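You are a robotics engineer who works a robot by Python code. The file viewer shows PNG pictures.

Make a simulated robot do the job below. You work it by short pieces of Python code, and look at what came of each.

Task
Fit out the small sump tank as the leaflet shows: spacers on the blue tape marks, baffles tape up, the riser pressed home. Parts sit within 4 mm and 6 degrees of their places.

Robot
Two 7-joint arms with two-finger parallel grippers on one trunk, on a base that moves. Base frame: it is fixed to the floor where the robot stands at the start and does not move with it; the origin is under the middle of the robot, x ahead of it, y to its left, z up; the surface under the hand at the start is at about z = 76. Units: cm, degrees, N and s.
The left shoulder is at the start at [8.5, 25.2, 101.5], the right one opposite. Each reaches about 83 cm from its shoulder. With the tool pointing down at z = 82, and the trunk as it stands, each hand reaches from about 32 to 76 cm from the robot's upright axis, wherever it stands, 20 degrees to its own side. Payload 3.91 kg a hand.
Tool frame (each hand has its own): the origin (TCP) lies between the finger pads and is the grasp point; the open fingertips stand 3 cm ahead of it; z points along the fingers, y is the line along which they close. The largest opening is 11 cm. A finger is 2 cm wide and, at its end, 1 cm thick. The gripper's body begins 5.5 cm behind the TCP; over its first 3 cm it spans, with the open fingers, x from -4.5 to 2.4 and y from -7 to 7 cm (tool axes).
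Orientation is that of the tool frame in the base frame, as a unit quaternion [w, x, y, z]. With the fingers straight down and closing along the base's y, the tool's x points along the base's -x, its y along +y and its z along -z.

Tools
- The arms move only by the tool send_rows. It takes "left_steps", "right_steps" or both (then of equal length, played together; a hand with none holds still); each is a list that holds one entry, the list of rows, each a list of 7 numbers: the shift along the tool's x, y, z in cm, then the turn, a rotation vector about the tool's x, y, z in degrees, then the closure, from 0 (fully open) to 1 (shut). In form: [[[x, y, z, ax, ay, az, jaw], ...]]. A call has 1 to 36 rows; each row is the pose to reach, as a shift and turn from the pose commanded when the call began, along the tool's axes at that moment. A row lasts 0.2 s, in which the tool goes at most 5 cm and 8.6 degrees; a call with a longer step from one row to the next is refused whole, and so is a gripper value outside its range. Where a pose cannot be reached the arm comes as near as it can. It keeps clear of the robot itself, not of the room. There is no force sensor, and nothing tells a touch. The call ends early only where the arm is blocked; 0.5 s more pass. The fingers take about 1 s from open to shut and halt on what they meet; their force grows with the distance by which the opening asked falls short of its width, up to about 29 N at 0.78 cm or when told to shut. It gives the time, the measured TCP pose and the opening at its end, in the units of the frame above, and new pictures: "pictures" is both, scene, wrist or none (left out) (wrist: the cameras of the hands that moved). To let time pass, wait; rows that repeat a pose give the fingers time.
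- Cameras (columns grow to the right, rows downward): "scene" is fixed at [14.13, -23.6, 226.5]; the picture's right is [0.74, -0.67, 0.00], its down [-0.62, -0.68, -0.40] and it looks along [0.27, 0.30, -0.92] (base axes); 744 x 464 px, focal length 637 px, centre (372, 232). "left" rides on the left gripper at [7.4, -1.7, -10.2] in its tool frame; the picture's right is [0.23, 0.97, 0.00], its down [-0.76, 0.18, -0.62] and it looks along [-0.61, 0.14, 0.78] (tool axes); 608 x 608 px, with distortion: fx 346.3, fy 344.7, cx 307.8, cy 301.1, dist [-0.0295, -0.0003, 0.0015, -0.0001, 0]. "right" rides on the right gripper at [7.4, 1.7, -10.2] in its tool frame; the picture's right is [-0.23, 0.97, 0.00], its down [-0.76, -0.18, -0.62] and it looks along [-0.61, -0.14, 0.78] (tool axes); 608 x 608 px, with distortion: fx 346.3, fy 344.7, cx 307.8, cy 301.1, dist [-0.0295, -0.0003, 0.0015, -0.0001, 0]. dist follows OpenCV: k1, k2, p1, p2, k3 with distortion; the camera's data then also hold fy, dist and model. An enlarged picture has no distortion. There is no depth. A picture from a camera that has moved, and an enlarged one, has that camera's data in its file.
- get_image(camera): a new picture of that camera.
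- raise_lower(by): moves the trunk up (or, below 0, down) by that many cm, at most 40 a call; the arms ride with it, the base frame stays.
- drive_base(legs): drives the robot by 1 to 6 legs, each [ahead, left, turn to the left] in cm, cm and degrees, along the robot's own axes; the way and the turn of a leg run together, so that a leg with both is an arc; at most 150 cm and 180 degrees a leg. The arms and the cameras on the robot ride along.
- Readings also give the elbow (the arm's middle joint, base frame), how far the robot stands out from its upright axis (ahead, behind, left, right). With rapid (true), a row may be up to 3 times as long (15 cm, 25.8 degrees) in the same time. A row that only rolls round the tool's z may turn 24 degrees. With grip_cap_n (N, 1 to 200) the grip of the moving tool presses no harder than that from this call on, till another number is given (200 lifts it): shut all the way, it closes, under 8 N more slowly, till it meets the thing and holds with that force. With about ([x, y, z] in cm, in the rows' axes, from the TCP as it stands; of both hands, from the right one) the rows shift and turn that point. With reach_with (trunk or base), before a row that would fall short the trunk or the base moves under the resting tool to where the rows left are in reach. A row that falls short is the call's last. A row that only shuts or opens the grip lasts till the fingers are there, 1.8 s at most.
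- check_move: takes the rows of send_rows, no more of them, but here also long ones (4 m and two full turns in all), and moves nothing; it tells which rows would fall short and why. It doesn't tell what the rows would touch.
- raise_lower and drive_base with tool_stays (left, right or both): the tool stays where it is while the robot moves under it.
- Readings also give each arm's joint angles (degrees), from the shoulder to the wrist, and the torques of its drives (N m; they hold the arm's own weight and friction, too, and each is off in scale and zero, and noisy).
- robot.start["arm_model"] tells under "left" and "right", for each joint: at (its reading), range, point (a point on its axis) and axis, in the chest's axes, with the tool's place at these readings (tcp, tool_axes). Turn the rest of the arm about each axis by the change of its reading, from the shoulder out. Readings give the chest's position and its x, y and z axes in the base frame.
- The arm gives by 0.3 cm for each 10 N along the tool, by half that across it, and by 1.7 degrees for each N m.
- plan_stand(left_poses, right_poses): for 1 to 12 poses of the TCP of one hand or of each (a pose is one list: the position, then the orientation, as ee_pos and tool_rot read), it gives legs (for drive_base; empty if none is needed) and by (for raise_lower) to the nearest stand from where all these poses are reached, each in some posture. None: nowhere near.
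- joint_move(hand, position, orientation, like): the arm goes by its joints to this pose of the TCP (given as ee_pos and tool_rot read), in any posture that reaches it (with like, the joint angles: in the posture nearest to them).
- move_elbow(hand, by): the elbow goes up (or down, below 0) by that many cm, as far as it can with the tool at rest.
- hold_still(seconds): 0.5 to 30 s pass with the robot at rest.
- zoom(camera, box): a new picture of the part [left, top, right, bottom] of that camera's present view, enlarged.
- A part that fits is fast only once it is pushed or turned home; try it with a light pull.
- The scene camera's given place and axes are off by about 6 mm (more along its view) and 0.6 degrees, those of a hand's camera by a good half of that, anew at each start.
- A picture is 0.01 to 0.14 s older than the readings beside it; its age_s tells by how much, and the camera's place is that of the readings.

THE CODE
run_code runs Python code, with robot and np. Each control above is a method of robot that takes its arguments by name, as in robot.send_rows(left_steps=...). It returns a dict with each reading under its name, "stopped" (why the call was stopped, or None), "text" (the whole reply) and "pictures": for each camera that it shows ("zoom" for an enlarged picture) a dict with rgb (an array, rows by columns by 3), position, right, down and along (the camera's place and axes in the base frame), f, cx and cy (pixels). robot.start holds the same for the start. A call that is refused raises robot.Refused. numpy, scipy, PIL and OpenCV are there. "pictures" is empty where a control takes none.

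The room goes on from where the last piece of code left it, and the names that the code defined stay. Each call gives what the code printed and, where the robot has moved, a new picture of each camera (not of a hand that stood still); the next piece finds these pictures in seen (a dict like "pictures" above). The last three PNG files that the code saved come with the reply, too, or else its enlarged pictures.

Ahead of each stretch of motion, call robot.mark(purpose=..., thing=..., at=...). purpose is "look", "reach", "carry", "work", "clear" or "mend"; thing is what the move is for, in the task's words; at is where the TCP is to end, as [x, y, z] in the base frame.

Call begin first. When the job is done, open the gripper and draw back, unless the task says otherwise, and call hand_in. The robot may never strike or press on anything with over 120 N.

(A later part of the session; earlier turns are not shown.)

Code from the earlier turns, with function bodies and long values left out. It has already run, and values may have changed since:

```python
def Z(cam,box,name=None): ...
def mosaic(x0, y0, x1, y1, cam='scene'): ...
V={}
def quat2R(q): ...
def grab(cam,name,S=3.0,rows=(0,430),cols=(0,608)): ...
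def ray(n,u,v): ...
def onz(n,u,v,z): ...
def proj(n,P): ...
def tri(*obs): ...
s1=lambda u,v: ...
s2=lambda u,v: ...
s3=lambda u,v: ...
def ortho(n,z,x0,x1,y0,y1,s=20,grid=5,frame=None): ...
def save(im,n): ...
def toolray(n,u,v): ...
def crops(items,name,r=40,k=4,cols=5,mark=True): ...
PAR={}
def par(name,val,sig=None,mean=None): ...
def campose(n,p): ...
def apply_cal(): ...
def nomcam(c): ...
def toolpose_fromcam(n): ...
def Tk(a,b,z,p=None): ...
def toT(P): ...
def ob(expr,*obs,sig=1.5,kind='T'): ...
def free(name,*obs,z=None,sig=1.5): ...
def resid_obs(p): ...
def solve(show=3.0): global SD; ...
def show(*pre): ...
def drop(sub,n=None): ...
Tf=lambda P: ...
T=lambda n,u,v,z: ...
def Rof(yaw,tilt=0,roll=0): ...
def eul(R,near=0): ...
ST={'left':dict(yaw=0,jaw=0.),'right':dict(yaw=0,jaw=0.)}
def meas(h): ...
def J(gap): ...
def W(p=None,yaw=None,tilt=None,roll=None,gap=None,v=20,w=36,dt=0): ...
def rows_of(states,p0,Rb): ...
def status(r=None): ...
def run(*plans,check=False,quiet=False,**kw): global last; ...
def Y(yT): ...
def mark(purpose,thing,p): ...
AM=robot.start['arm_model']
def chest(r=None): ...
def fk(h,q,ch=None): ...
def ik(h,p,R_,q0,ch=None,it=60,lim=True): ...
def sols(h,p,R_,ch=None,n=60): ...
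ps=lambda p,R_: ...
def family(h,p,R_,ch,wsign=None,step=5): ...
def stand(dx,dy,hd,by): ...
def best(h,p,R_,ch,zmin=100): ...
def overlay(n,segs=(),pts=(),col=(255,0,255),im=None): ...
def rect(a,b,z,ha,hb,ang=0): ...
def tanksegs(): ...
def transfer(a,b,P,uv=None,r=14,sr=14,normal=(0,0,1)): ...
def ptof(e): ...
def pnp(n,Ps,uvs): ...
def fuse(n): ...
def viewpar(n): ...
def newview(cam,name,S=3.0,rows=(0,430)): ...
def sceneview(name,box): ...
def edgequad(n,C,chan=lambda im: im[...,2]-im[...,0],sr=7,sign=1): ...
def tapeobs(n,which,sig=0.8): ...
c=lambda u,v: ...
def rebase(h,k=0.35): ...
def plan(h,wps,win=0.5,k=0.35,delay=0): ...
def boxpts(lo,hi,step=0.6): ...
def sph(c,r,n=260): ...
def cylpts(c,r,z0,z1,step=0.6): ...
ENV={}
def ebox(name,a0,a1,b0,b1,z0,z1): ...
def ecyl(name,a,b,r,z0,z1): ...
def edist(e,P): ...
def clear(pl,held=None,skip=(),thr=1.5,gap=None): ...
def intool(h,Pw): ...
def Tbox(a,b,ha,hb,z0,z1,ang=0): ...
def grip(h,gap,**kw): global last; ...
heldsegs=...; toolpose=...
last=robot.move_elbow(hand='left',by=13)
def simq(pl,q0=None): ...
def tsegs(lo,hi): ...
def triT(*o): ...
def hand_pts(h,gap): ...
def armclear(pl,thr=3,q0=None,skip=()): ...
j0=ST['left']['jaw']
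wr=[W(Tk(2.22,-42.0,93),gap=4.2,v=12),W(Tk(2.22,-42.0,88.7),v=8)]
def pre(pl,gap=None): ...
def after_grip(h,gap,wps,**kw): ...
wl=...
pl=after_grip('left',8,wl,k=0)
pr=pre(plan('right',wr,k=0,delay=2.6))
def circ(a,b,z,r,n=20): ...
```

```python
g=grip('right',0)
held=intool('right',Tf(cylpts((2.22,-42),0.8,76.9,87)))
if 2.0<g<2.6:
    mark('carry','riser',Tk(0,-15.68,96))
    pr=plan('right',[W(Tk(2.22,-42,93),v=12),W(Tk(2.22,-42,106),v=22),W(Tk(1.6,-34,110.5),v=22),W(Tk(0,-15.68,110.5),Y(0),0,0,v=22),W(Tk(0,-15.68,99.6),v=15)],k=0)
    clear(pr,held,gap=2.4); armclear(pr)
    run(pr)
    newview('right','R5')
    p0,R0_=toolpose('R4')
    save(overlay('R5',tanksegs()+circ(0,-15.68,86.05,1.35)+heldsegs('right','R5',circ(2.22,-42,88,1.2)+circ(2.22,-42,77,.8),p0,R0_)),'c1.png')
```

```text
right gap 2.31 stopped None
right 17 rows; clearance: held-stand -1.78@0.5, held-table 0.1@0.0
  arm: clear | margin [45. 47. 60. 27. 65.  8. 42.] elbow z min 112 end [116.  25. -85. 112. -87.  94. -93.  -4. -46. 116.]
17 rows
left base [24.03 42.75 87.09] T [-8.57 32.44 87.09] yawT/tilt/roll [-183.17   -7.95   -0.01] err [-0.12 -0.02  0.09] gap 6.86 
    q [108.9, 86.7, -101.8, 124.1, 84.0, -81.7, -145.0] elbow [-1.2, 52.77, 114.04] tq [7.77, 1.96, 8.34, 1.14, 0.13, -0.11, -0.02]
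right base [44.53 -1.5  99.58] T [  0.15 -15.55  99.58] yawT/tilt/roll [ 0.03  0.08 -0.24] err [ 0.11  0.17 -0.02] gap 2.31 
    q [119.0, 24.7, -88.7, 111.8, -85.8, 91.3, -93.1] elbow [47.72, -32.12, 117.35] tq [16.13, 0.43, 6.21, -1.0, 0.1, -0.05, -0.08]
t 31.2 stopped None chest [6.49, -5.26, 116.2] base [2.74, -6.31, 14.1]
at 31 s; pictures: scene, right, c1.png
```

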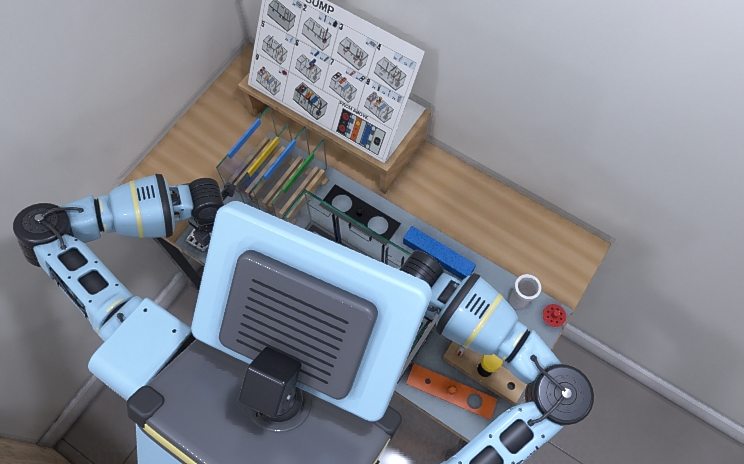

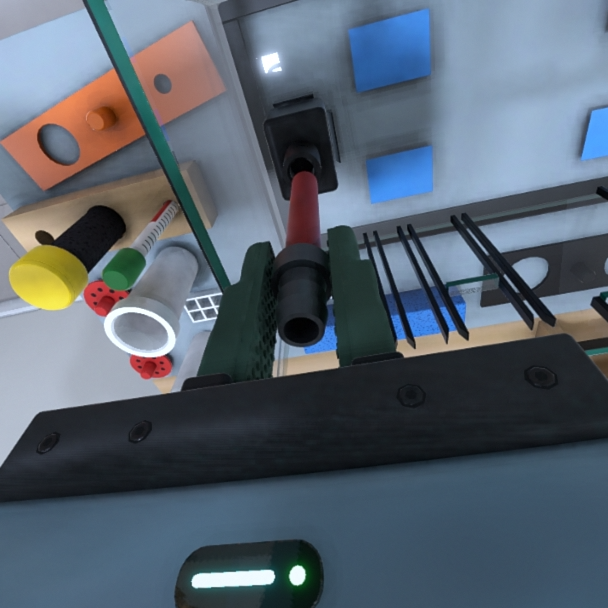

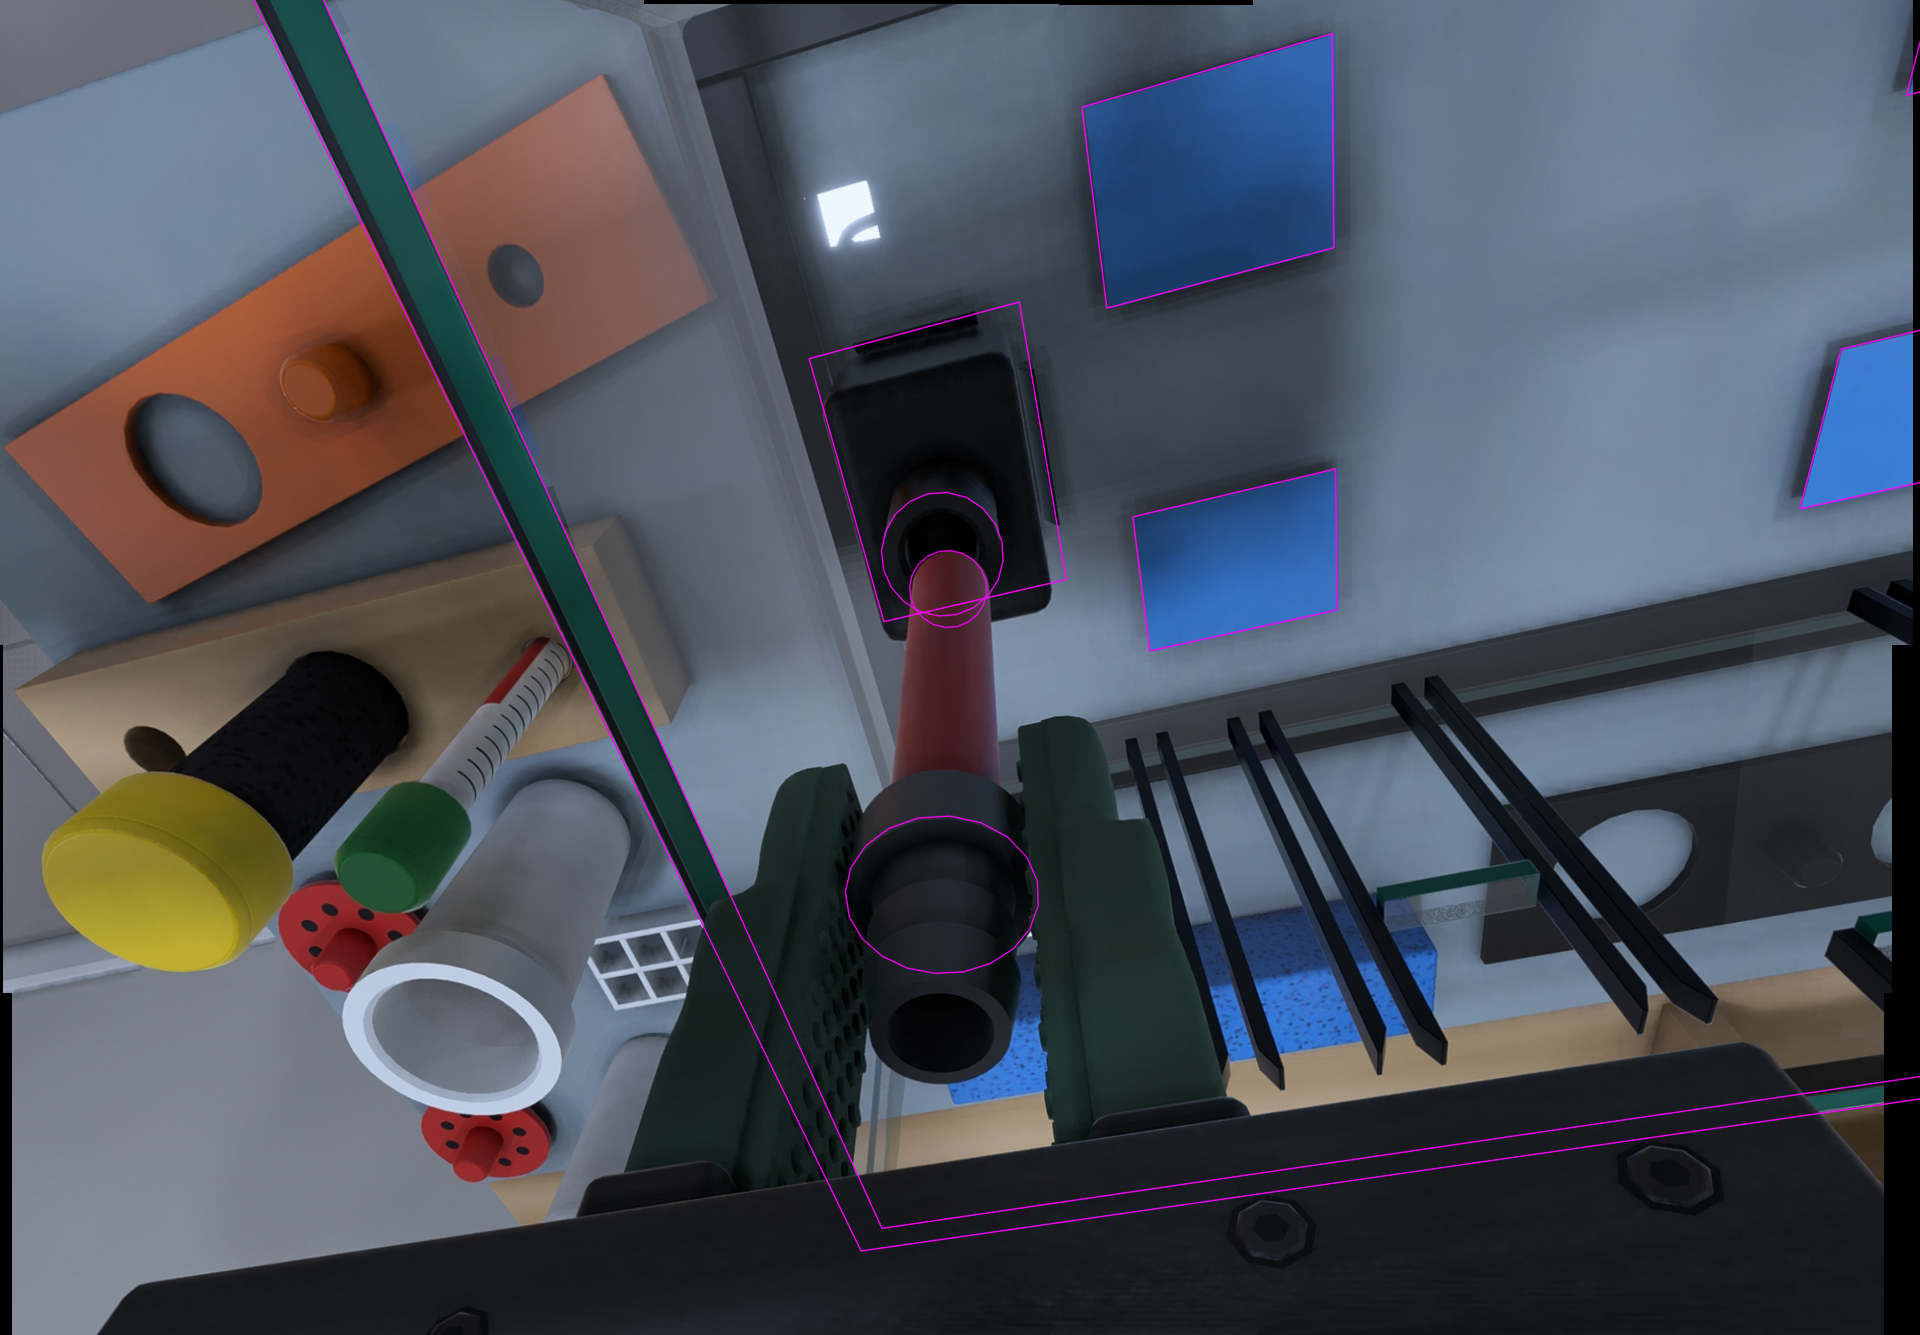

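```python
tapeobs('R5',[(1,'tbr'),(-1,'tbr')]); viewpar('R5')
ob('(Ai,ry2,zry)',('R5',1282.5,1089));ob('(Ai,rb2,zrt)',('R5',1380,1074));ob('(Ai,rb1,zrt)',('R5',1444,1064));ob('(rg2_a,rg2_b,zrt)',('R5',1641,1033));ob('(rg1_a,rg1_b,zrt)',('R5',1710,1023))
ob('(op1_a,op1_b,zpl)',('R5',603,74));ob('(op2_a,op2_b,zpl)',('R5',5,448));ob('(op3_a,op3_b,zpl)',('R5',713,297));ob('(op4_a,op4_b,zpl)',('R5',151,603));ob('(opk_a,opk_b,opk_z)',('R5',310,388),sig=2.5)
viewpar('R4');ob('(op2_a,op2_b,zpl)',('R4',827,64));ob('(op4_a,op4_b,zpl)',('R4',956,388));ob('(st1_a,st1_b,zst)',('R4',756,529))
viewpar('L6');ob('(spA1_a,spA1_b,zsp)',('L6',1057,688));ob('(spA2_a,spA2_b,zsp)',('L6',796,631));ob('(spA3_a,spA3_b,zsp)',('L6',820,443));ob('(spA4_a,spA4_b,zsp)',('L6',1115,516))
ob('(spC1_a,spC1_b,zsp)',('L6',1193,245));ob('(spC2_a,spC2_b,zsp)',('L6',838,181));ob('(spD1_a,spD1_b,zsp)',('L6',592,137));ob('(spD2_a,spD2_b,zsp)',('L6',182,4))
drop('spB1');drop('spB4')
ob('(spB1_a,spB1_b,zsp)',('L6',636,601));ob('(spB4_a,spB4_b,zsp)',('L6',612,398));free('spB2',('L6',351,569),z='zsp');free('spB3',('L6',282,360),z='zsp')
for k in ('spD4_a','spD4_b'): PAR.pop(k)
solve();show('left','right','t','z','A','B','c','rb','ry','rg','op','R5','L6')
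for n in ('R4','R5','L6'): print(n,toT(toolpose(n)[0]),toT(V[n]['cmd'][0]),np.array(eul(toolpose(n)[1])))
o,d=ray('L2',981.7,369.3); 
for z in (81,82,83): print(toT(onz('L2',981.7,369.3,z)))
p0,R0_=toolpose('R4');p1,R1_=toolpose('R5')
cc=T('R4',941,1032,90.4); ch_=T('R4',947,642,79.78); print('top',cc,'hole',ch_)
bot=R0_.T@(Tk(ch_[0],ch_[1],76.9)-p0); print('bottom in tool',bot,'now',toT(p1+R1_@bot))
print('socket',T('R5',940.5,553,86.05))
im=overlay('R5',circ(0,-15.68,86.05,1.35)+circ(0,-15.68,86.05,1.0)+heldsegs('right','R5',circ(ch_[0],ch_[1],76.9,.8),p0,R0_)); V['tmp']=dict(V['R5'],rgb=im)
crops([('R5',945,560),('tmp',945,560)],'c1.png',r=90,k=5,cols=2,mark=False); V.pop('tmp');
```

```text
rms 1.74 219
   (bp4_a,bp4_b,zpl) L0 [711. 829.] [-1.88  3.07]
   (spA3_a,spA3_b,zsp) L0 [1648.  219.] [-3.24 -0.3 ]
   (spD1_a,spD1_b,zsp) L0 [1700.  339.] [5.82 3.62]
   (Ai,ry2,zry) S3 [ 68. 162.] [-27.69 -16.17]
   (Ai,ry2,zry) R5 [1282.5 1089. ] [-3.74  0.2 ]
left_t0=0.15±0.02; left_r0=0.19±0.07; left_t1=0.13±0.05; left_r1=0.44±0.07; left_t2=-0.02±0.06; left_r2=0.11±0.06; right_t0=0.19±0.02; right_r0=0.18±0.08; right_t1=-0.24±0.05; right_r1=0.04±0.07; right_t2=0.23±0.07; right_r2=-0.13±0.07; tx=40.48±0.03; ty=13.54±0.03; th=14.55±0.05; zf=77.91±0.09; zt=95.80±0.09; zm=77.01±0.16; ta=4.79±0.01; tbl=11.16±0.02; tbr=-7.81±0.02; Ao=11.14±0.02; Bo=20.12±0.02; Ai=10.46±0.02; Bi=19.46±0.03; zpl=77.23±0.10; zsp=78.11±0.10; zrt=93.68±0.09; op1_a=-10.04±0.03; op1_b=-21.73±0.04; op2_a=-6.32±0.03; op2_b=-41.91±0.05; op3_a=-5.19±0.03; op3_b=-20.83±0.04; opk_a=-5.84±0.04; opk_b=-31.34±0.06; opk_z=79.13±0.17; rg2_a=10.45±0.03; rg2_b=-3.19±0.03; rg1_a=10.47±0.03; rg1_b=-1.83±0.03; ca=0.01±0.01; cb=-15.68±0.03; cha=3.53±0.02; chb=2.74±0.01; cla=1.98±0.01; clb=1.58±0.02; zc=79.32±0.09; op4_a=-1.47±0.03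; op4_b=-40.98±0.05; zst=79.81±0.12; ther_a=2.22±0.04; ther_b=-28.44±0.05; ther_z=91.35±0.11; rb1=-7.14±0.03; rb2=-8.47±0.03; ry1=-10.51±0.06; ry2=-10.62±0.05; zry=93.65±0.09; R5_t0=0.00±0.04; R5_r0=0.02±0.06; R5_t1=-0.05±0.04; R5_r1=-0.01±0.06; R5_t2=-0.01±0.03; R5_r2=0.03±0.05; L6_t0=0.02±0.04; L6_r0=-0.03±0.08; L6_t1=-0.05±0.04; L6_r1=-0.01±0.08; L6_t2=-0.00±0.05; L6_r2=0.01±0.07
R4 [  2.25 -41.97  88.57] [  2.21 -42.03  88.7 ] [14.64  0.16 -0.3 ]
R5 [  0.1  -15.58  99.57] [ -0.01 -15.71  99.6 ] [14.59 -0.04 -0.22]
L6 [-8.48 32.33 87.05] [-8.46 32.39 87.  ] [-168.65   -7.94   -0.07]
[-5.62 24.39 81.  ]
[-5.64 24.83 82.  ]
[-5.66 25.27 83.  ]
top [  2.21 -42.    90.4 ] hole [  2.2  -42.    79.78]
bottom in tool [ 0.02 -0.09 11.66] now [  0.09 -15.62  87.91]
socket [ -0.08 -15.76  86.05]
at 31 s; pictures: c1.png
```

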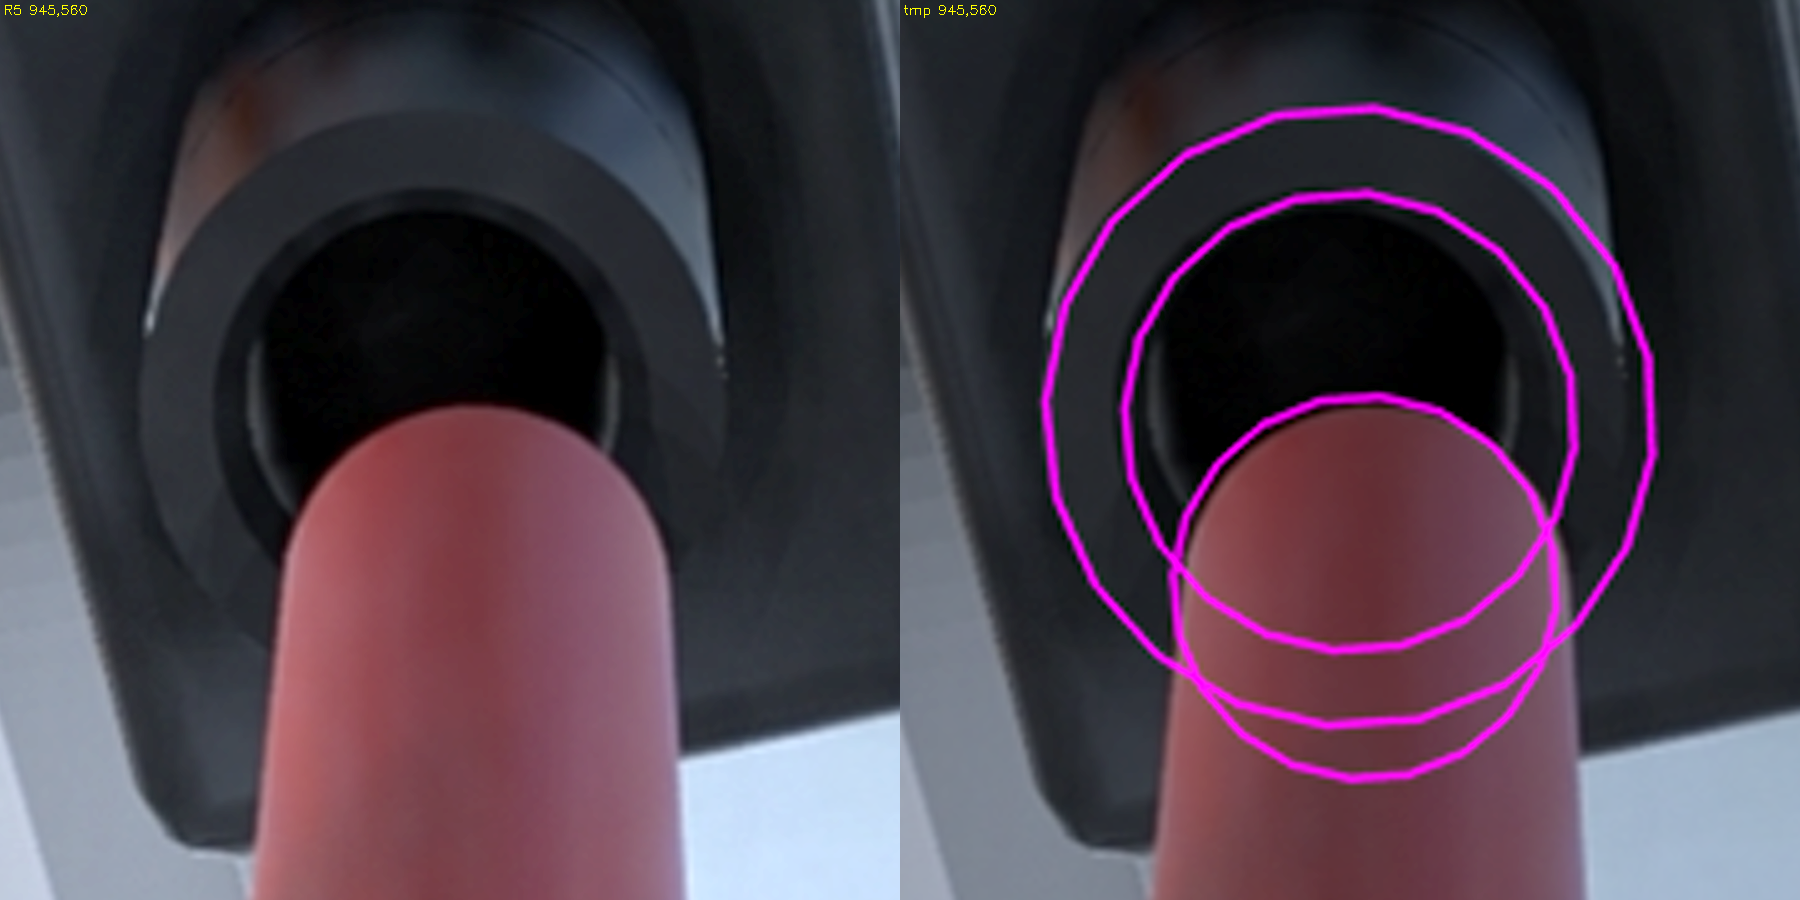

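```python
drop('(Ai,ry2,zry)','R5'); ob('(Ai,ry1,zry)',('R5',1282.5,1089)); drop('spD1','L0')
def Td(da,db,dz): return Tk(da,db,dz)-Tk(0,0,0)
pc=ST['right']['p']+Td(-0.13,-0.16,0)
at=lambda z:np.r_[pc[:2],z]
mark('work','riser',at(95.2))
pr=plan('right',[W(at(98.6),v=4),W(at(95.6),v=3.5),W(at(94.4),v=2),W(dt=0.2)],k=0,win=0.3)
run(pr)
newview('right','R6')
crops([('R5',945,680),('R6',945,680)],'c1.png',r=420,k=1,cols=2,mark=False)
crops([('R6',945,580)],'c2.png',r=130,k=4,cols=1,mark=False)
```

```text
11 rows
left base [23.95 42.74 87.09] T [-8.67 32.42 87.09] yawT/tilt/roll [-183.17   -7.84   -0.03] err [-0.2  -0.03  0.09] gap 6.86 
    q [108.7, 86.6, -101.9, 124.0, 84.0, -81.6, -145.0] elbow [-1.2, 52.77, 114.04] tq [7.34, 1.43, 8.15, 1.13, 0.07, -0.1, -0.04]
right base [44.42 -1.71 96.24] T [ -0.02 -15.75  96.24] yawT/tilt/roll [ 0.03 -0.74 -0.37] err [0.08 0.14 1.84] gap 2.31 
    q [115.4, 25.1, -90.9, 112.5, -90.6, 88.9, -92.9] elbow [47.84, -32.58, 115.91] tq [0.9, 0.85, -4.78, -0.38, -0.12, -0.51, -0.13]
t 33.5 stopped None chest [6.31, -5.37, 116.2] base [2.74, -6.32, 14.1]
at 34 s; pictures: scene, right, c1.png, c2.png
```

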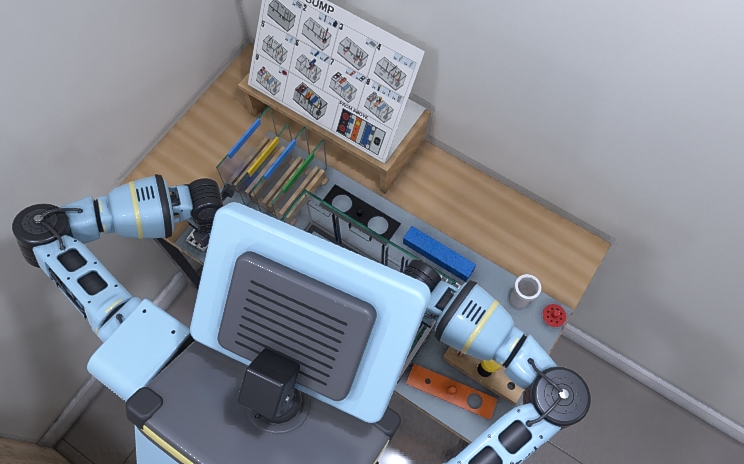

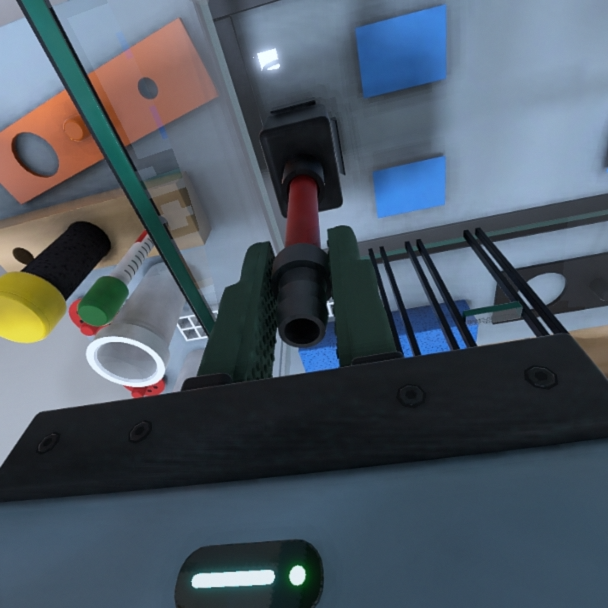

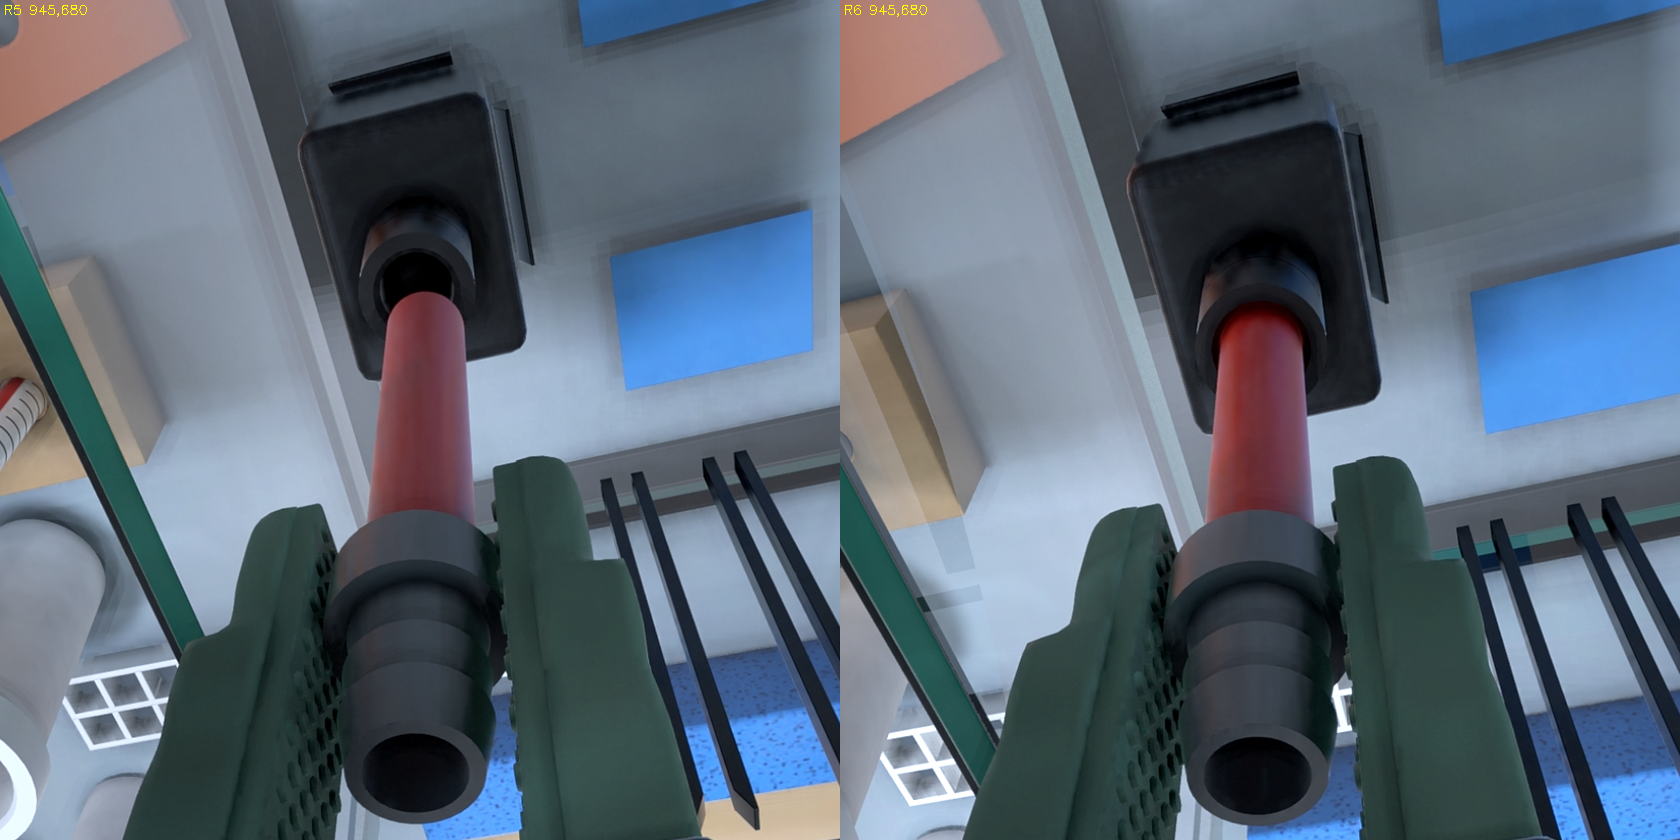

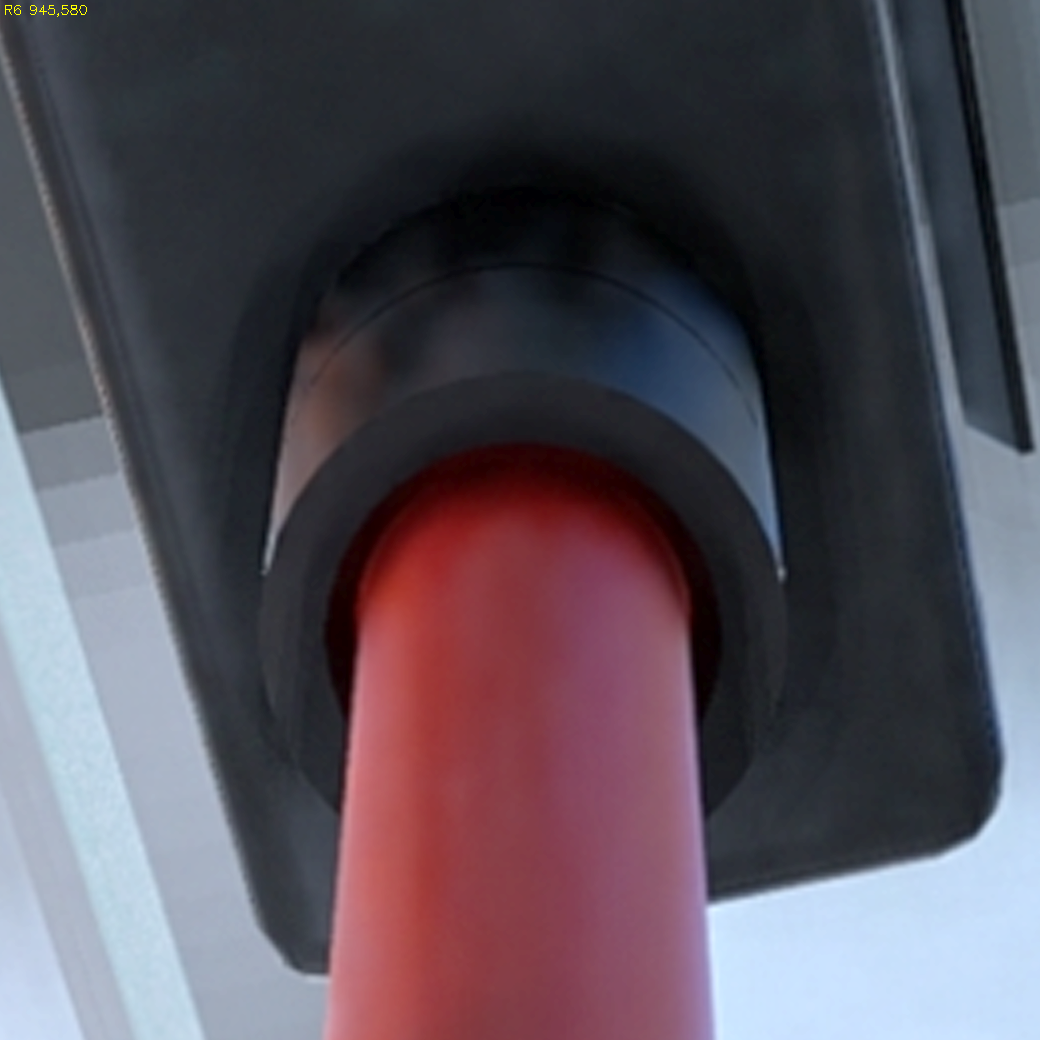

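```python
def force(h,r0,r1):
    tp,tR,pts,axs=fk(h,r1[h+'_joint angles'],chest(r1)); Jv=np.cross(axs,(tp-pts)/100)
    d=np.array(r1[h+'_joint torques'])-np.array(r0[h+'_joint torques']); return np.linalg.lstsq(Jv,d,rcond=None)[0]
print('force on the room',force('right',{'right_joint torques':[16.13,0.43,6.21,-1.0,0.1,-0.05,-0.08]},last))
mark('work','riser',at(96.9))
pr=plan('right',[W(at(96.9),v=3)],k=0,win=0.3)
run(pr)
newview('right','R7')
crops([('R6',945,520),('R7',945,520)],'c1.png',r=220,k=2,cols=2,mark=True)
```

```text
force on the room [ -0.73   0.8  -38.38]
6 rows
left base [24.04 42.79 87.12] T [-8.57 32.44 87.12] yawT/tilt/roll [-183.17   -7.84   -0.03] err [-0.11  0.02  0.12] gap 6.86 
    q [108.9, 86.7, -101.8, 124.1, 84.1, -81.8, -145.0] elbow [-1.2, 52.77, 114.04] tq [6.71, 1.14, 7.86, 0.89, 0.01, -0.01, -0.02]
right base [44.42 -1.83 96.73] T [ -0.05 -15.87  96.73] yawT/tilt/roll [ 0.04 -0.24 -0.08] err [ 0.08  0.02 -0.17] gap 2.31 
    q [116.0, 25.2, -90.3, 112.8, -89.5, 89.6, -92.8] elbow [47.9, -32.63, 115.54] tq [17.23, 0.78, 7.81, -0.07, 0.14, 0.08, 0.0]
t 35.0 stopped None chest [6.52, -5.14, 116.08] base [2.74, -6.32, 14.1]
at 35 s; pictures: scene, right, c1.png
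```

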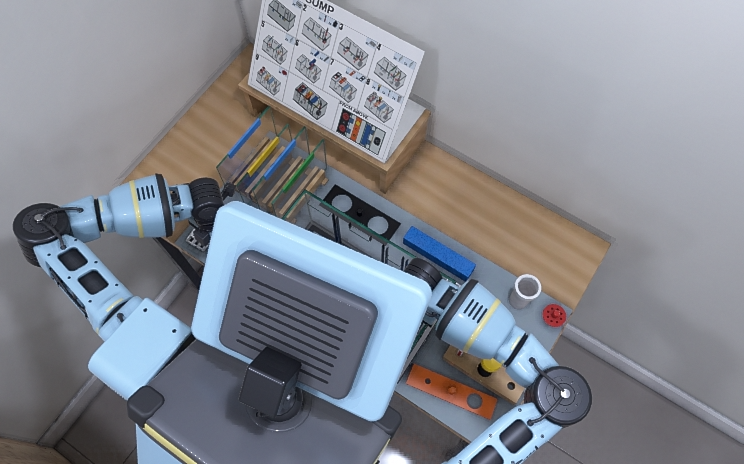

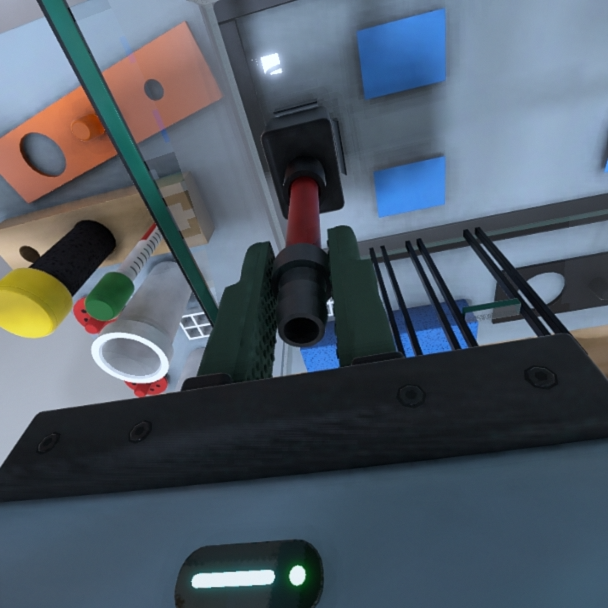

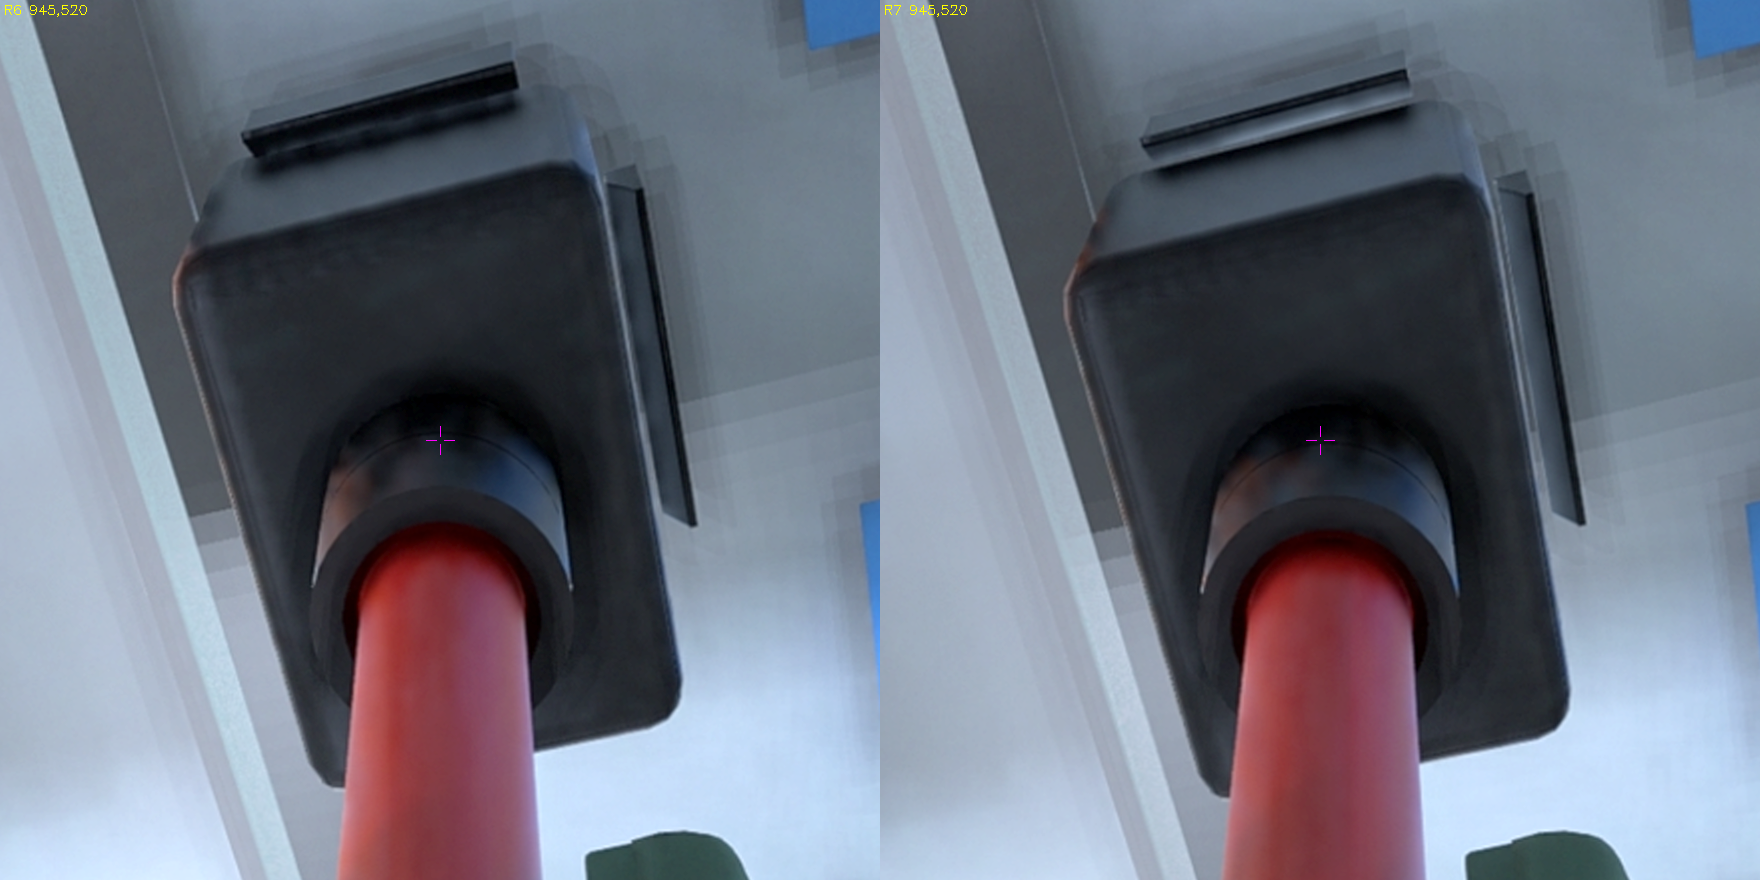

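```python
mark('work','riser',at(96.1))
pr=plan('right',[W(at(96.1)+Td(0.04,0.07,0),v=2.5)],k=0,win=0.3)
run(pr)
solve(show=4)
SP={}
for k in 'ABC':
    Q=np.array([[PAR[f'sp{k}{i}_a'],PAR[f'sp{k}{i}_b']] for i in (1,2,3,4)]); d=Q[1]-Q[0]+Q[2]-Q[3]; e=Q[3]-Q[0]+Q[2]-Q[1]
    SP[k]=(*Q.mean(0),np.degrees(np.arctan2(-d[0],d[1]))); print(k,Q.mean(0),SP[k][2],np.degrees(np.arctan2(e[1],e[0])),np.linalg.norm(d)/2,np.linalg.norm(e)/2)
show('spD','zsp','zm','zpl')
print('grate')
for z in (77.8,78.1): print(z,[T('S3',*q,z) for q in [(115,251),(592,452)]],[T('R0',*q,z) for q in [(1291,716),(1313,783)]],[T('R3',*q,z) for q in [(1281,765),(1286,853)]])
crops([('R0',1250,760),('R3',1300,800),('R3',1780,730),('S3',170,250),('S3',540,440),('L4',1600,800)],'c1.png',r=110,k=3,cols=3,mark=False)
```

```text
3 rows
left base [24.02 42.77 87.09] T [-8.59 32.43 87.09] yawT/tilt/roll [-183.17   -7.84   -0.03] err [-0.13  0.    0.09] gap 6.86 
    q [108.9, 86.7, -101.8, 124.1, 84.0, -81.8, -145.0] elbow [-1.2, 52.77, 114.04] tq [6.77, 1.09, 7.73, 0.84, -0.01, -0.02, -0.02]
right base [44.5  -1.6  96.11] T [  0.08 -15.67  96.11] yawT/tilt/roll [ 0.04 -0.23  0.03] err [0.14 0.18 0.01] gap 2.31 
    q [115.5, 25.0, -90.7, 112.5, -90.2, 89.4, -92.7] elbow [47.73, -32.3, 115.36] tq [15.05, 0.8, 6.16, -0.03, 0.3, -0.28, -0.06]
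t 35.9 stopped None chest [6.49, -5.16, 116.1] base [2.74, -6.32, 14.1]
rms 0.74 218
A [-8.79 32.43] -3.019701115622843 -2.884371622316258 5.248723786953034 3.5686735392609426
B [-8.78 40.89] 4.08490208750152 3.733793953597617 5.245831669390856 3.5858664409026315
C [-1.32 32.42] 1.989087386733103 1.7319018594826014 5.2576534822852885 3.5982221194308806
zm=77.00±0.16; zpl=77.23±0.10; zsp=78.12±0.10; spD1_a=-3.32±0.03; spD1_b=38.45±0.05; spD2_a=-2.86±0.03; spD2_b=43.69±0.06
grate
77.8 [array([ 13.75, -13.33,  77.8 ]), array([ 17.06, -33.63,  77.8 ])] [array([ 13.79, -13.29,  77.8 ]), array([ 17.33, -13.37,  77.8 ])] [array([ 13.65, -33.59,  77.8 ]), array([ 17.27, -33.55,  77.8 ])]
78.1 [array([ 13.65, -13.36,  78.1 ]), array([ 16.96, -33.62,  78.1 ])] [array([ 13.62, -13.32,  78.1 ]), array([ 17.13, -13.39,  78.1 ])] [array([ 13.47, -33.65,  78.1 ]), array([ 17.06, -33.61,  78.1 ])]
at 36 s; pictures: scene, right, c1.png
```

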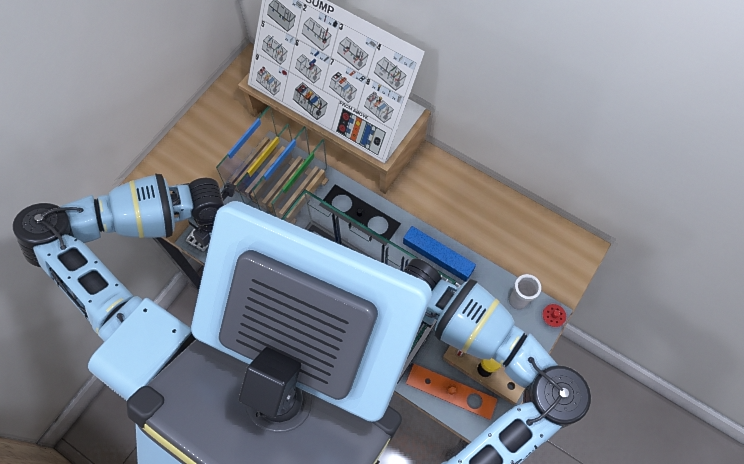

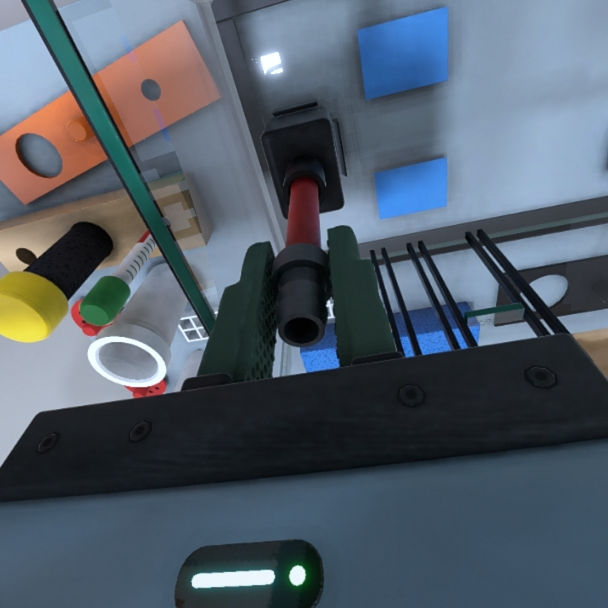

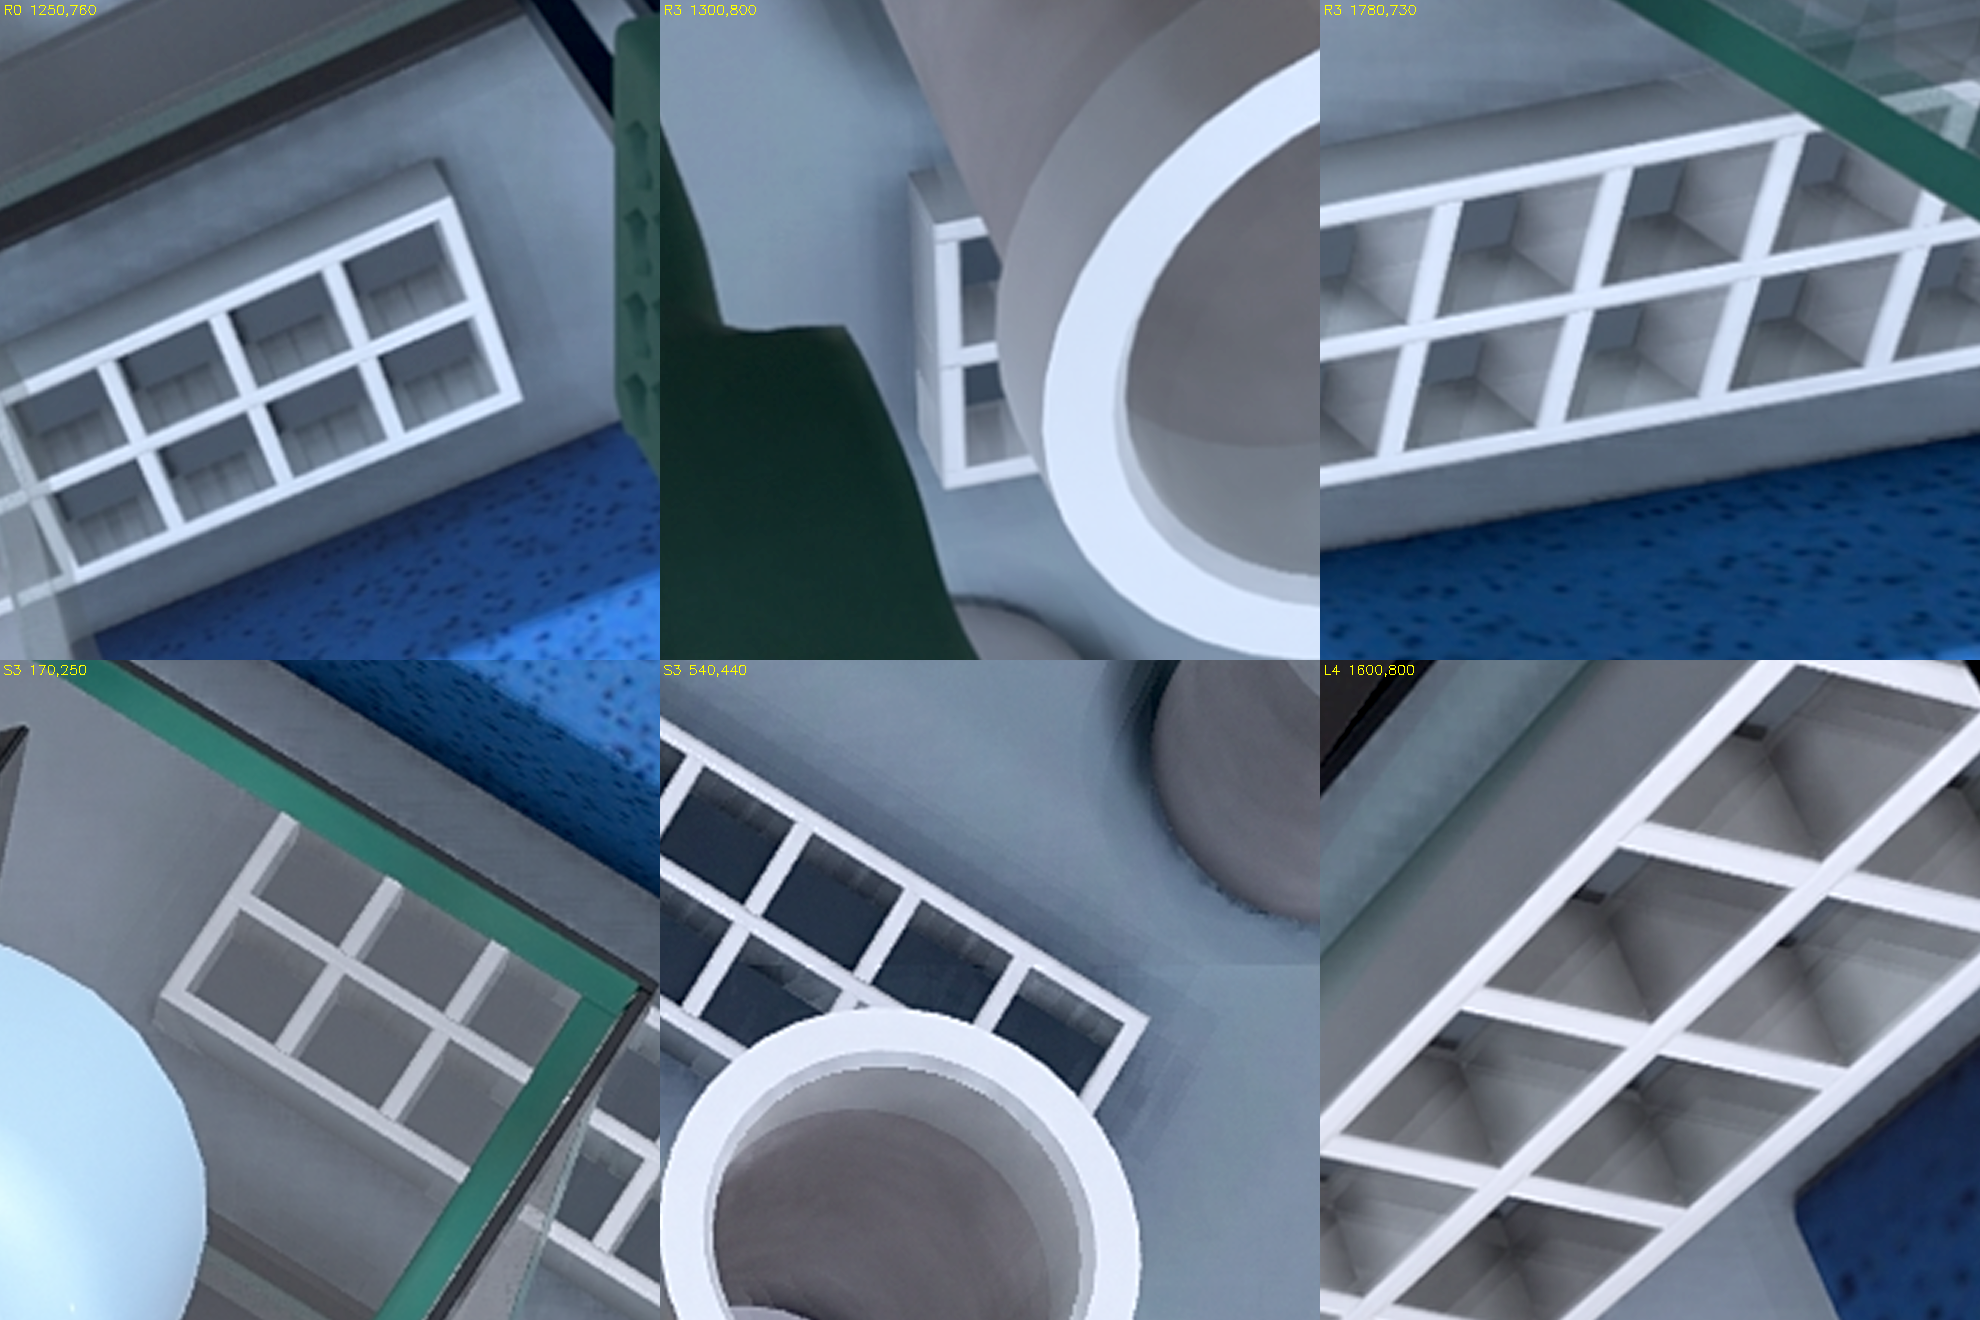

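```python
ecyl('riser',0,-15.7,0.85,86,94.5);ecyl('collar',0,-15.7,1.2,94.3,98)
ebox('grate',13.5,17.1,-33.65,-13.3,76.9,78.1)
SP['D']=(-1.29,40.92,-5.0)
pr=after_grip('right',4.6,[W(at(104),v=16),W(Tk(13,-23.5,105),Y(75),gap=5.5),W(Tk(15.3,-23.5,103),Y(90))],k=0)
pl=pre(plan('left',[W(Tk(-8.44,32.43,80.2),Y(-183.0),-8,0,v=8)],k=0.2,delay=0.4))
clear(pr);armclear(pr);clear(pl);armclear(pl)
mark('reach','spacer',Tk(-8.44,32.43,80.2))
run(pl,pr)
newview('left','L7'); newview('right','R8')
save(overlay('L7',rect(*SP['A'][:2],78.12,1.8,2.63,SP['A'][2])),'c1.png')
save(overlay('R8',tanksegs()+rect(15.3,-23.5,78.1,1.75,10.15,0.3)),'c2.png')
```

```text
right 19 rows; clearance: fing-wallR -0.16@2.0, fing-collar 0.96@3.5, fing-riser 1.35@1.5
  arm: {('IK', 'fail'): (-9, 18)} | margin [48. 48. 56. 31. 74. 16.  0.] elbow z min 115 end [nan nan nan nan nan nan nan nan nan nan]
left 10 rows; clearance: fing-table 0.29@10.0, fing-spB 1.0@9.0
  arm: clear | margin [61. 61. 40. 20. 80. 33. 27.] elbow z min 113 end [ 102.   82. -107.  119.   78.  -72. -144.  -28.   48.  113.]
19 rows
left base [24.18 42.9  80.31] T [-8.4  32.52 80.31] yawT/tilt/roll [-183.06   -7.84   -0.02] err [0.02 0.1  0.11] gap 6.86 
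    q [101.4, 82.2, -105.6, 118.9, 78.1, -71.9, -144.1] elbow [1.04, 52.75, 112.83] tq [7.43, 2.67, 7.22, 1.01, 0.04, 0.0, -0.04]
right base [ 55.82  -4.9  104.84] T [ 10.21 -21.7  104.84] yawT/tilt/roll [57.94 -0.18  0.14] err [-5.38  0.46  1.84] gap 5.39 
    q [119.3, 28.0, -81.0, 93.0, -85.9, 100.6, -172.6] elbow [47.59, -34.33, 117.67] tq [18.19, 1.57, 5.97, -0.34, 0.02, -0.06, -0.05]
t 39.6 stopped None chest [6.59, -5.16, 116.14] base [2.74, -6.31, 14.1]
at 40 s; pictures: scene, right, left, c1.png, c2.png
```

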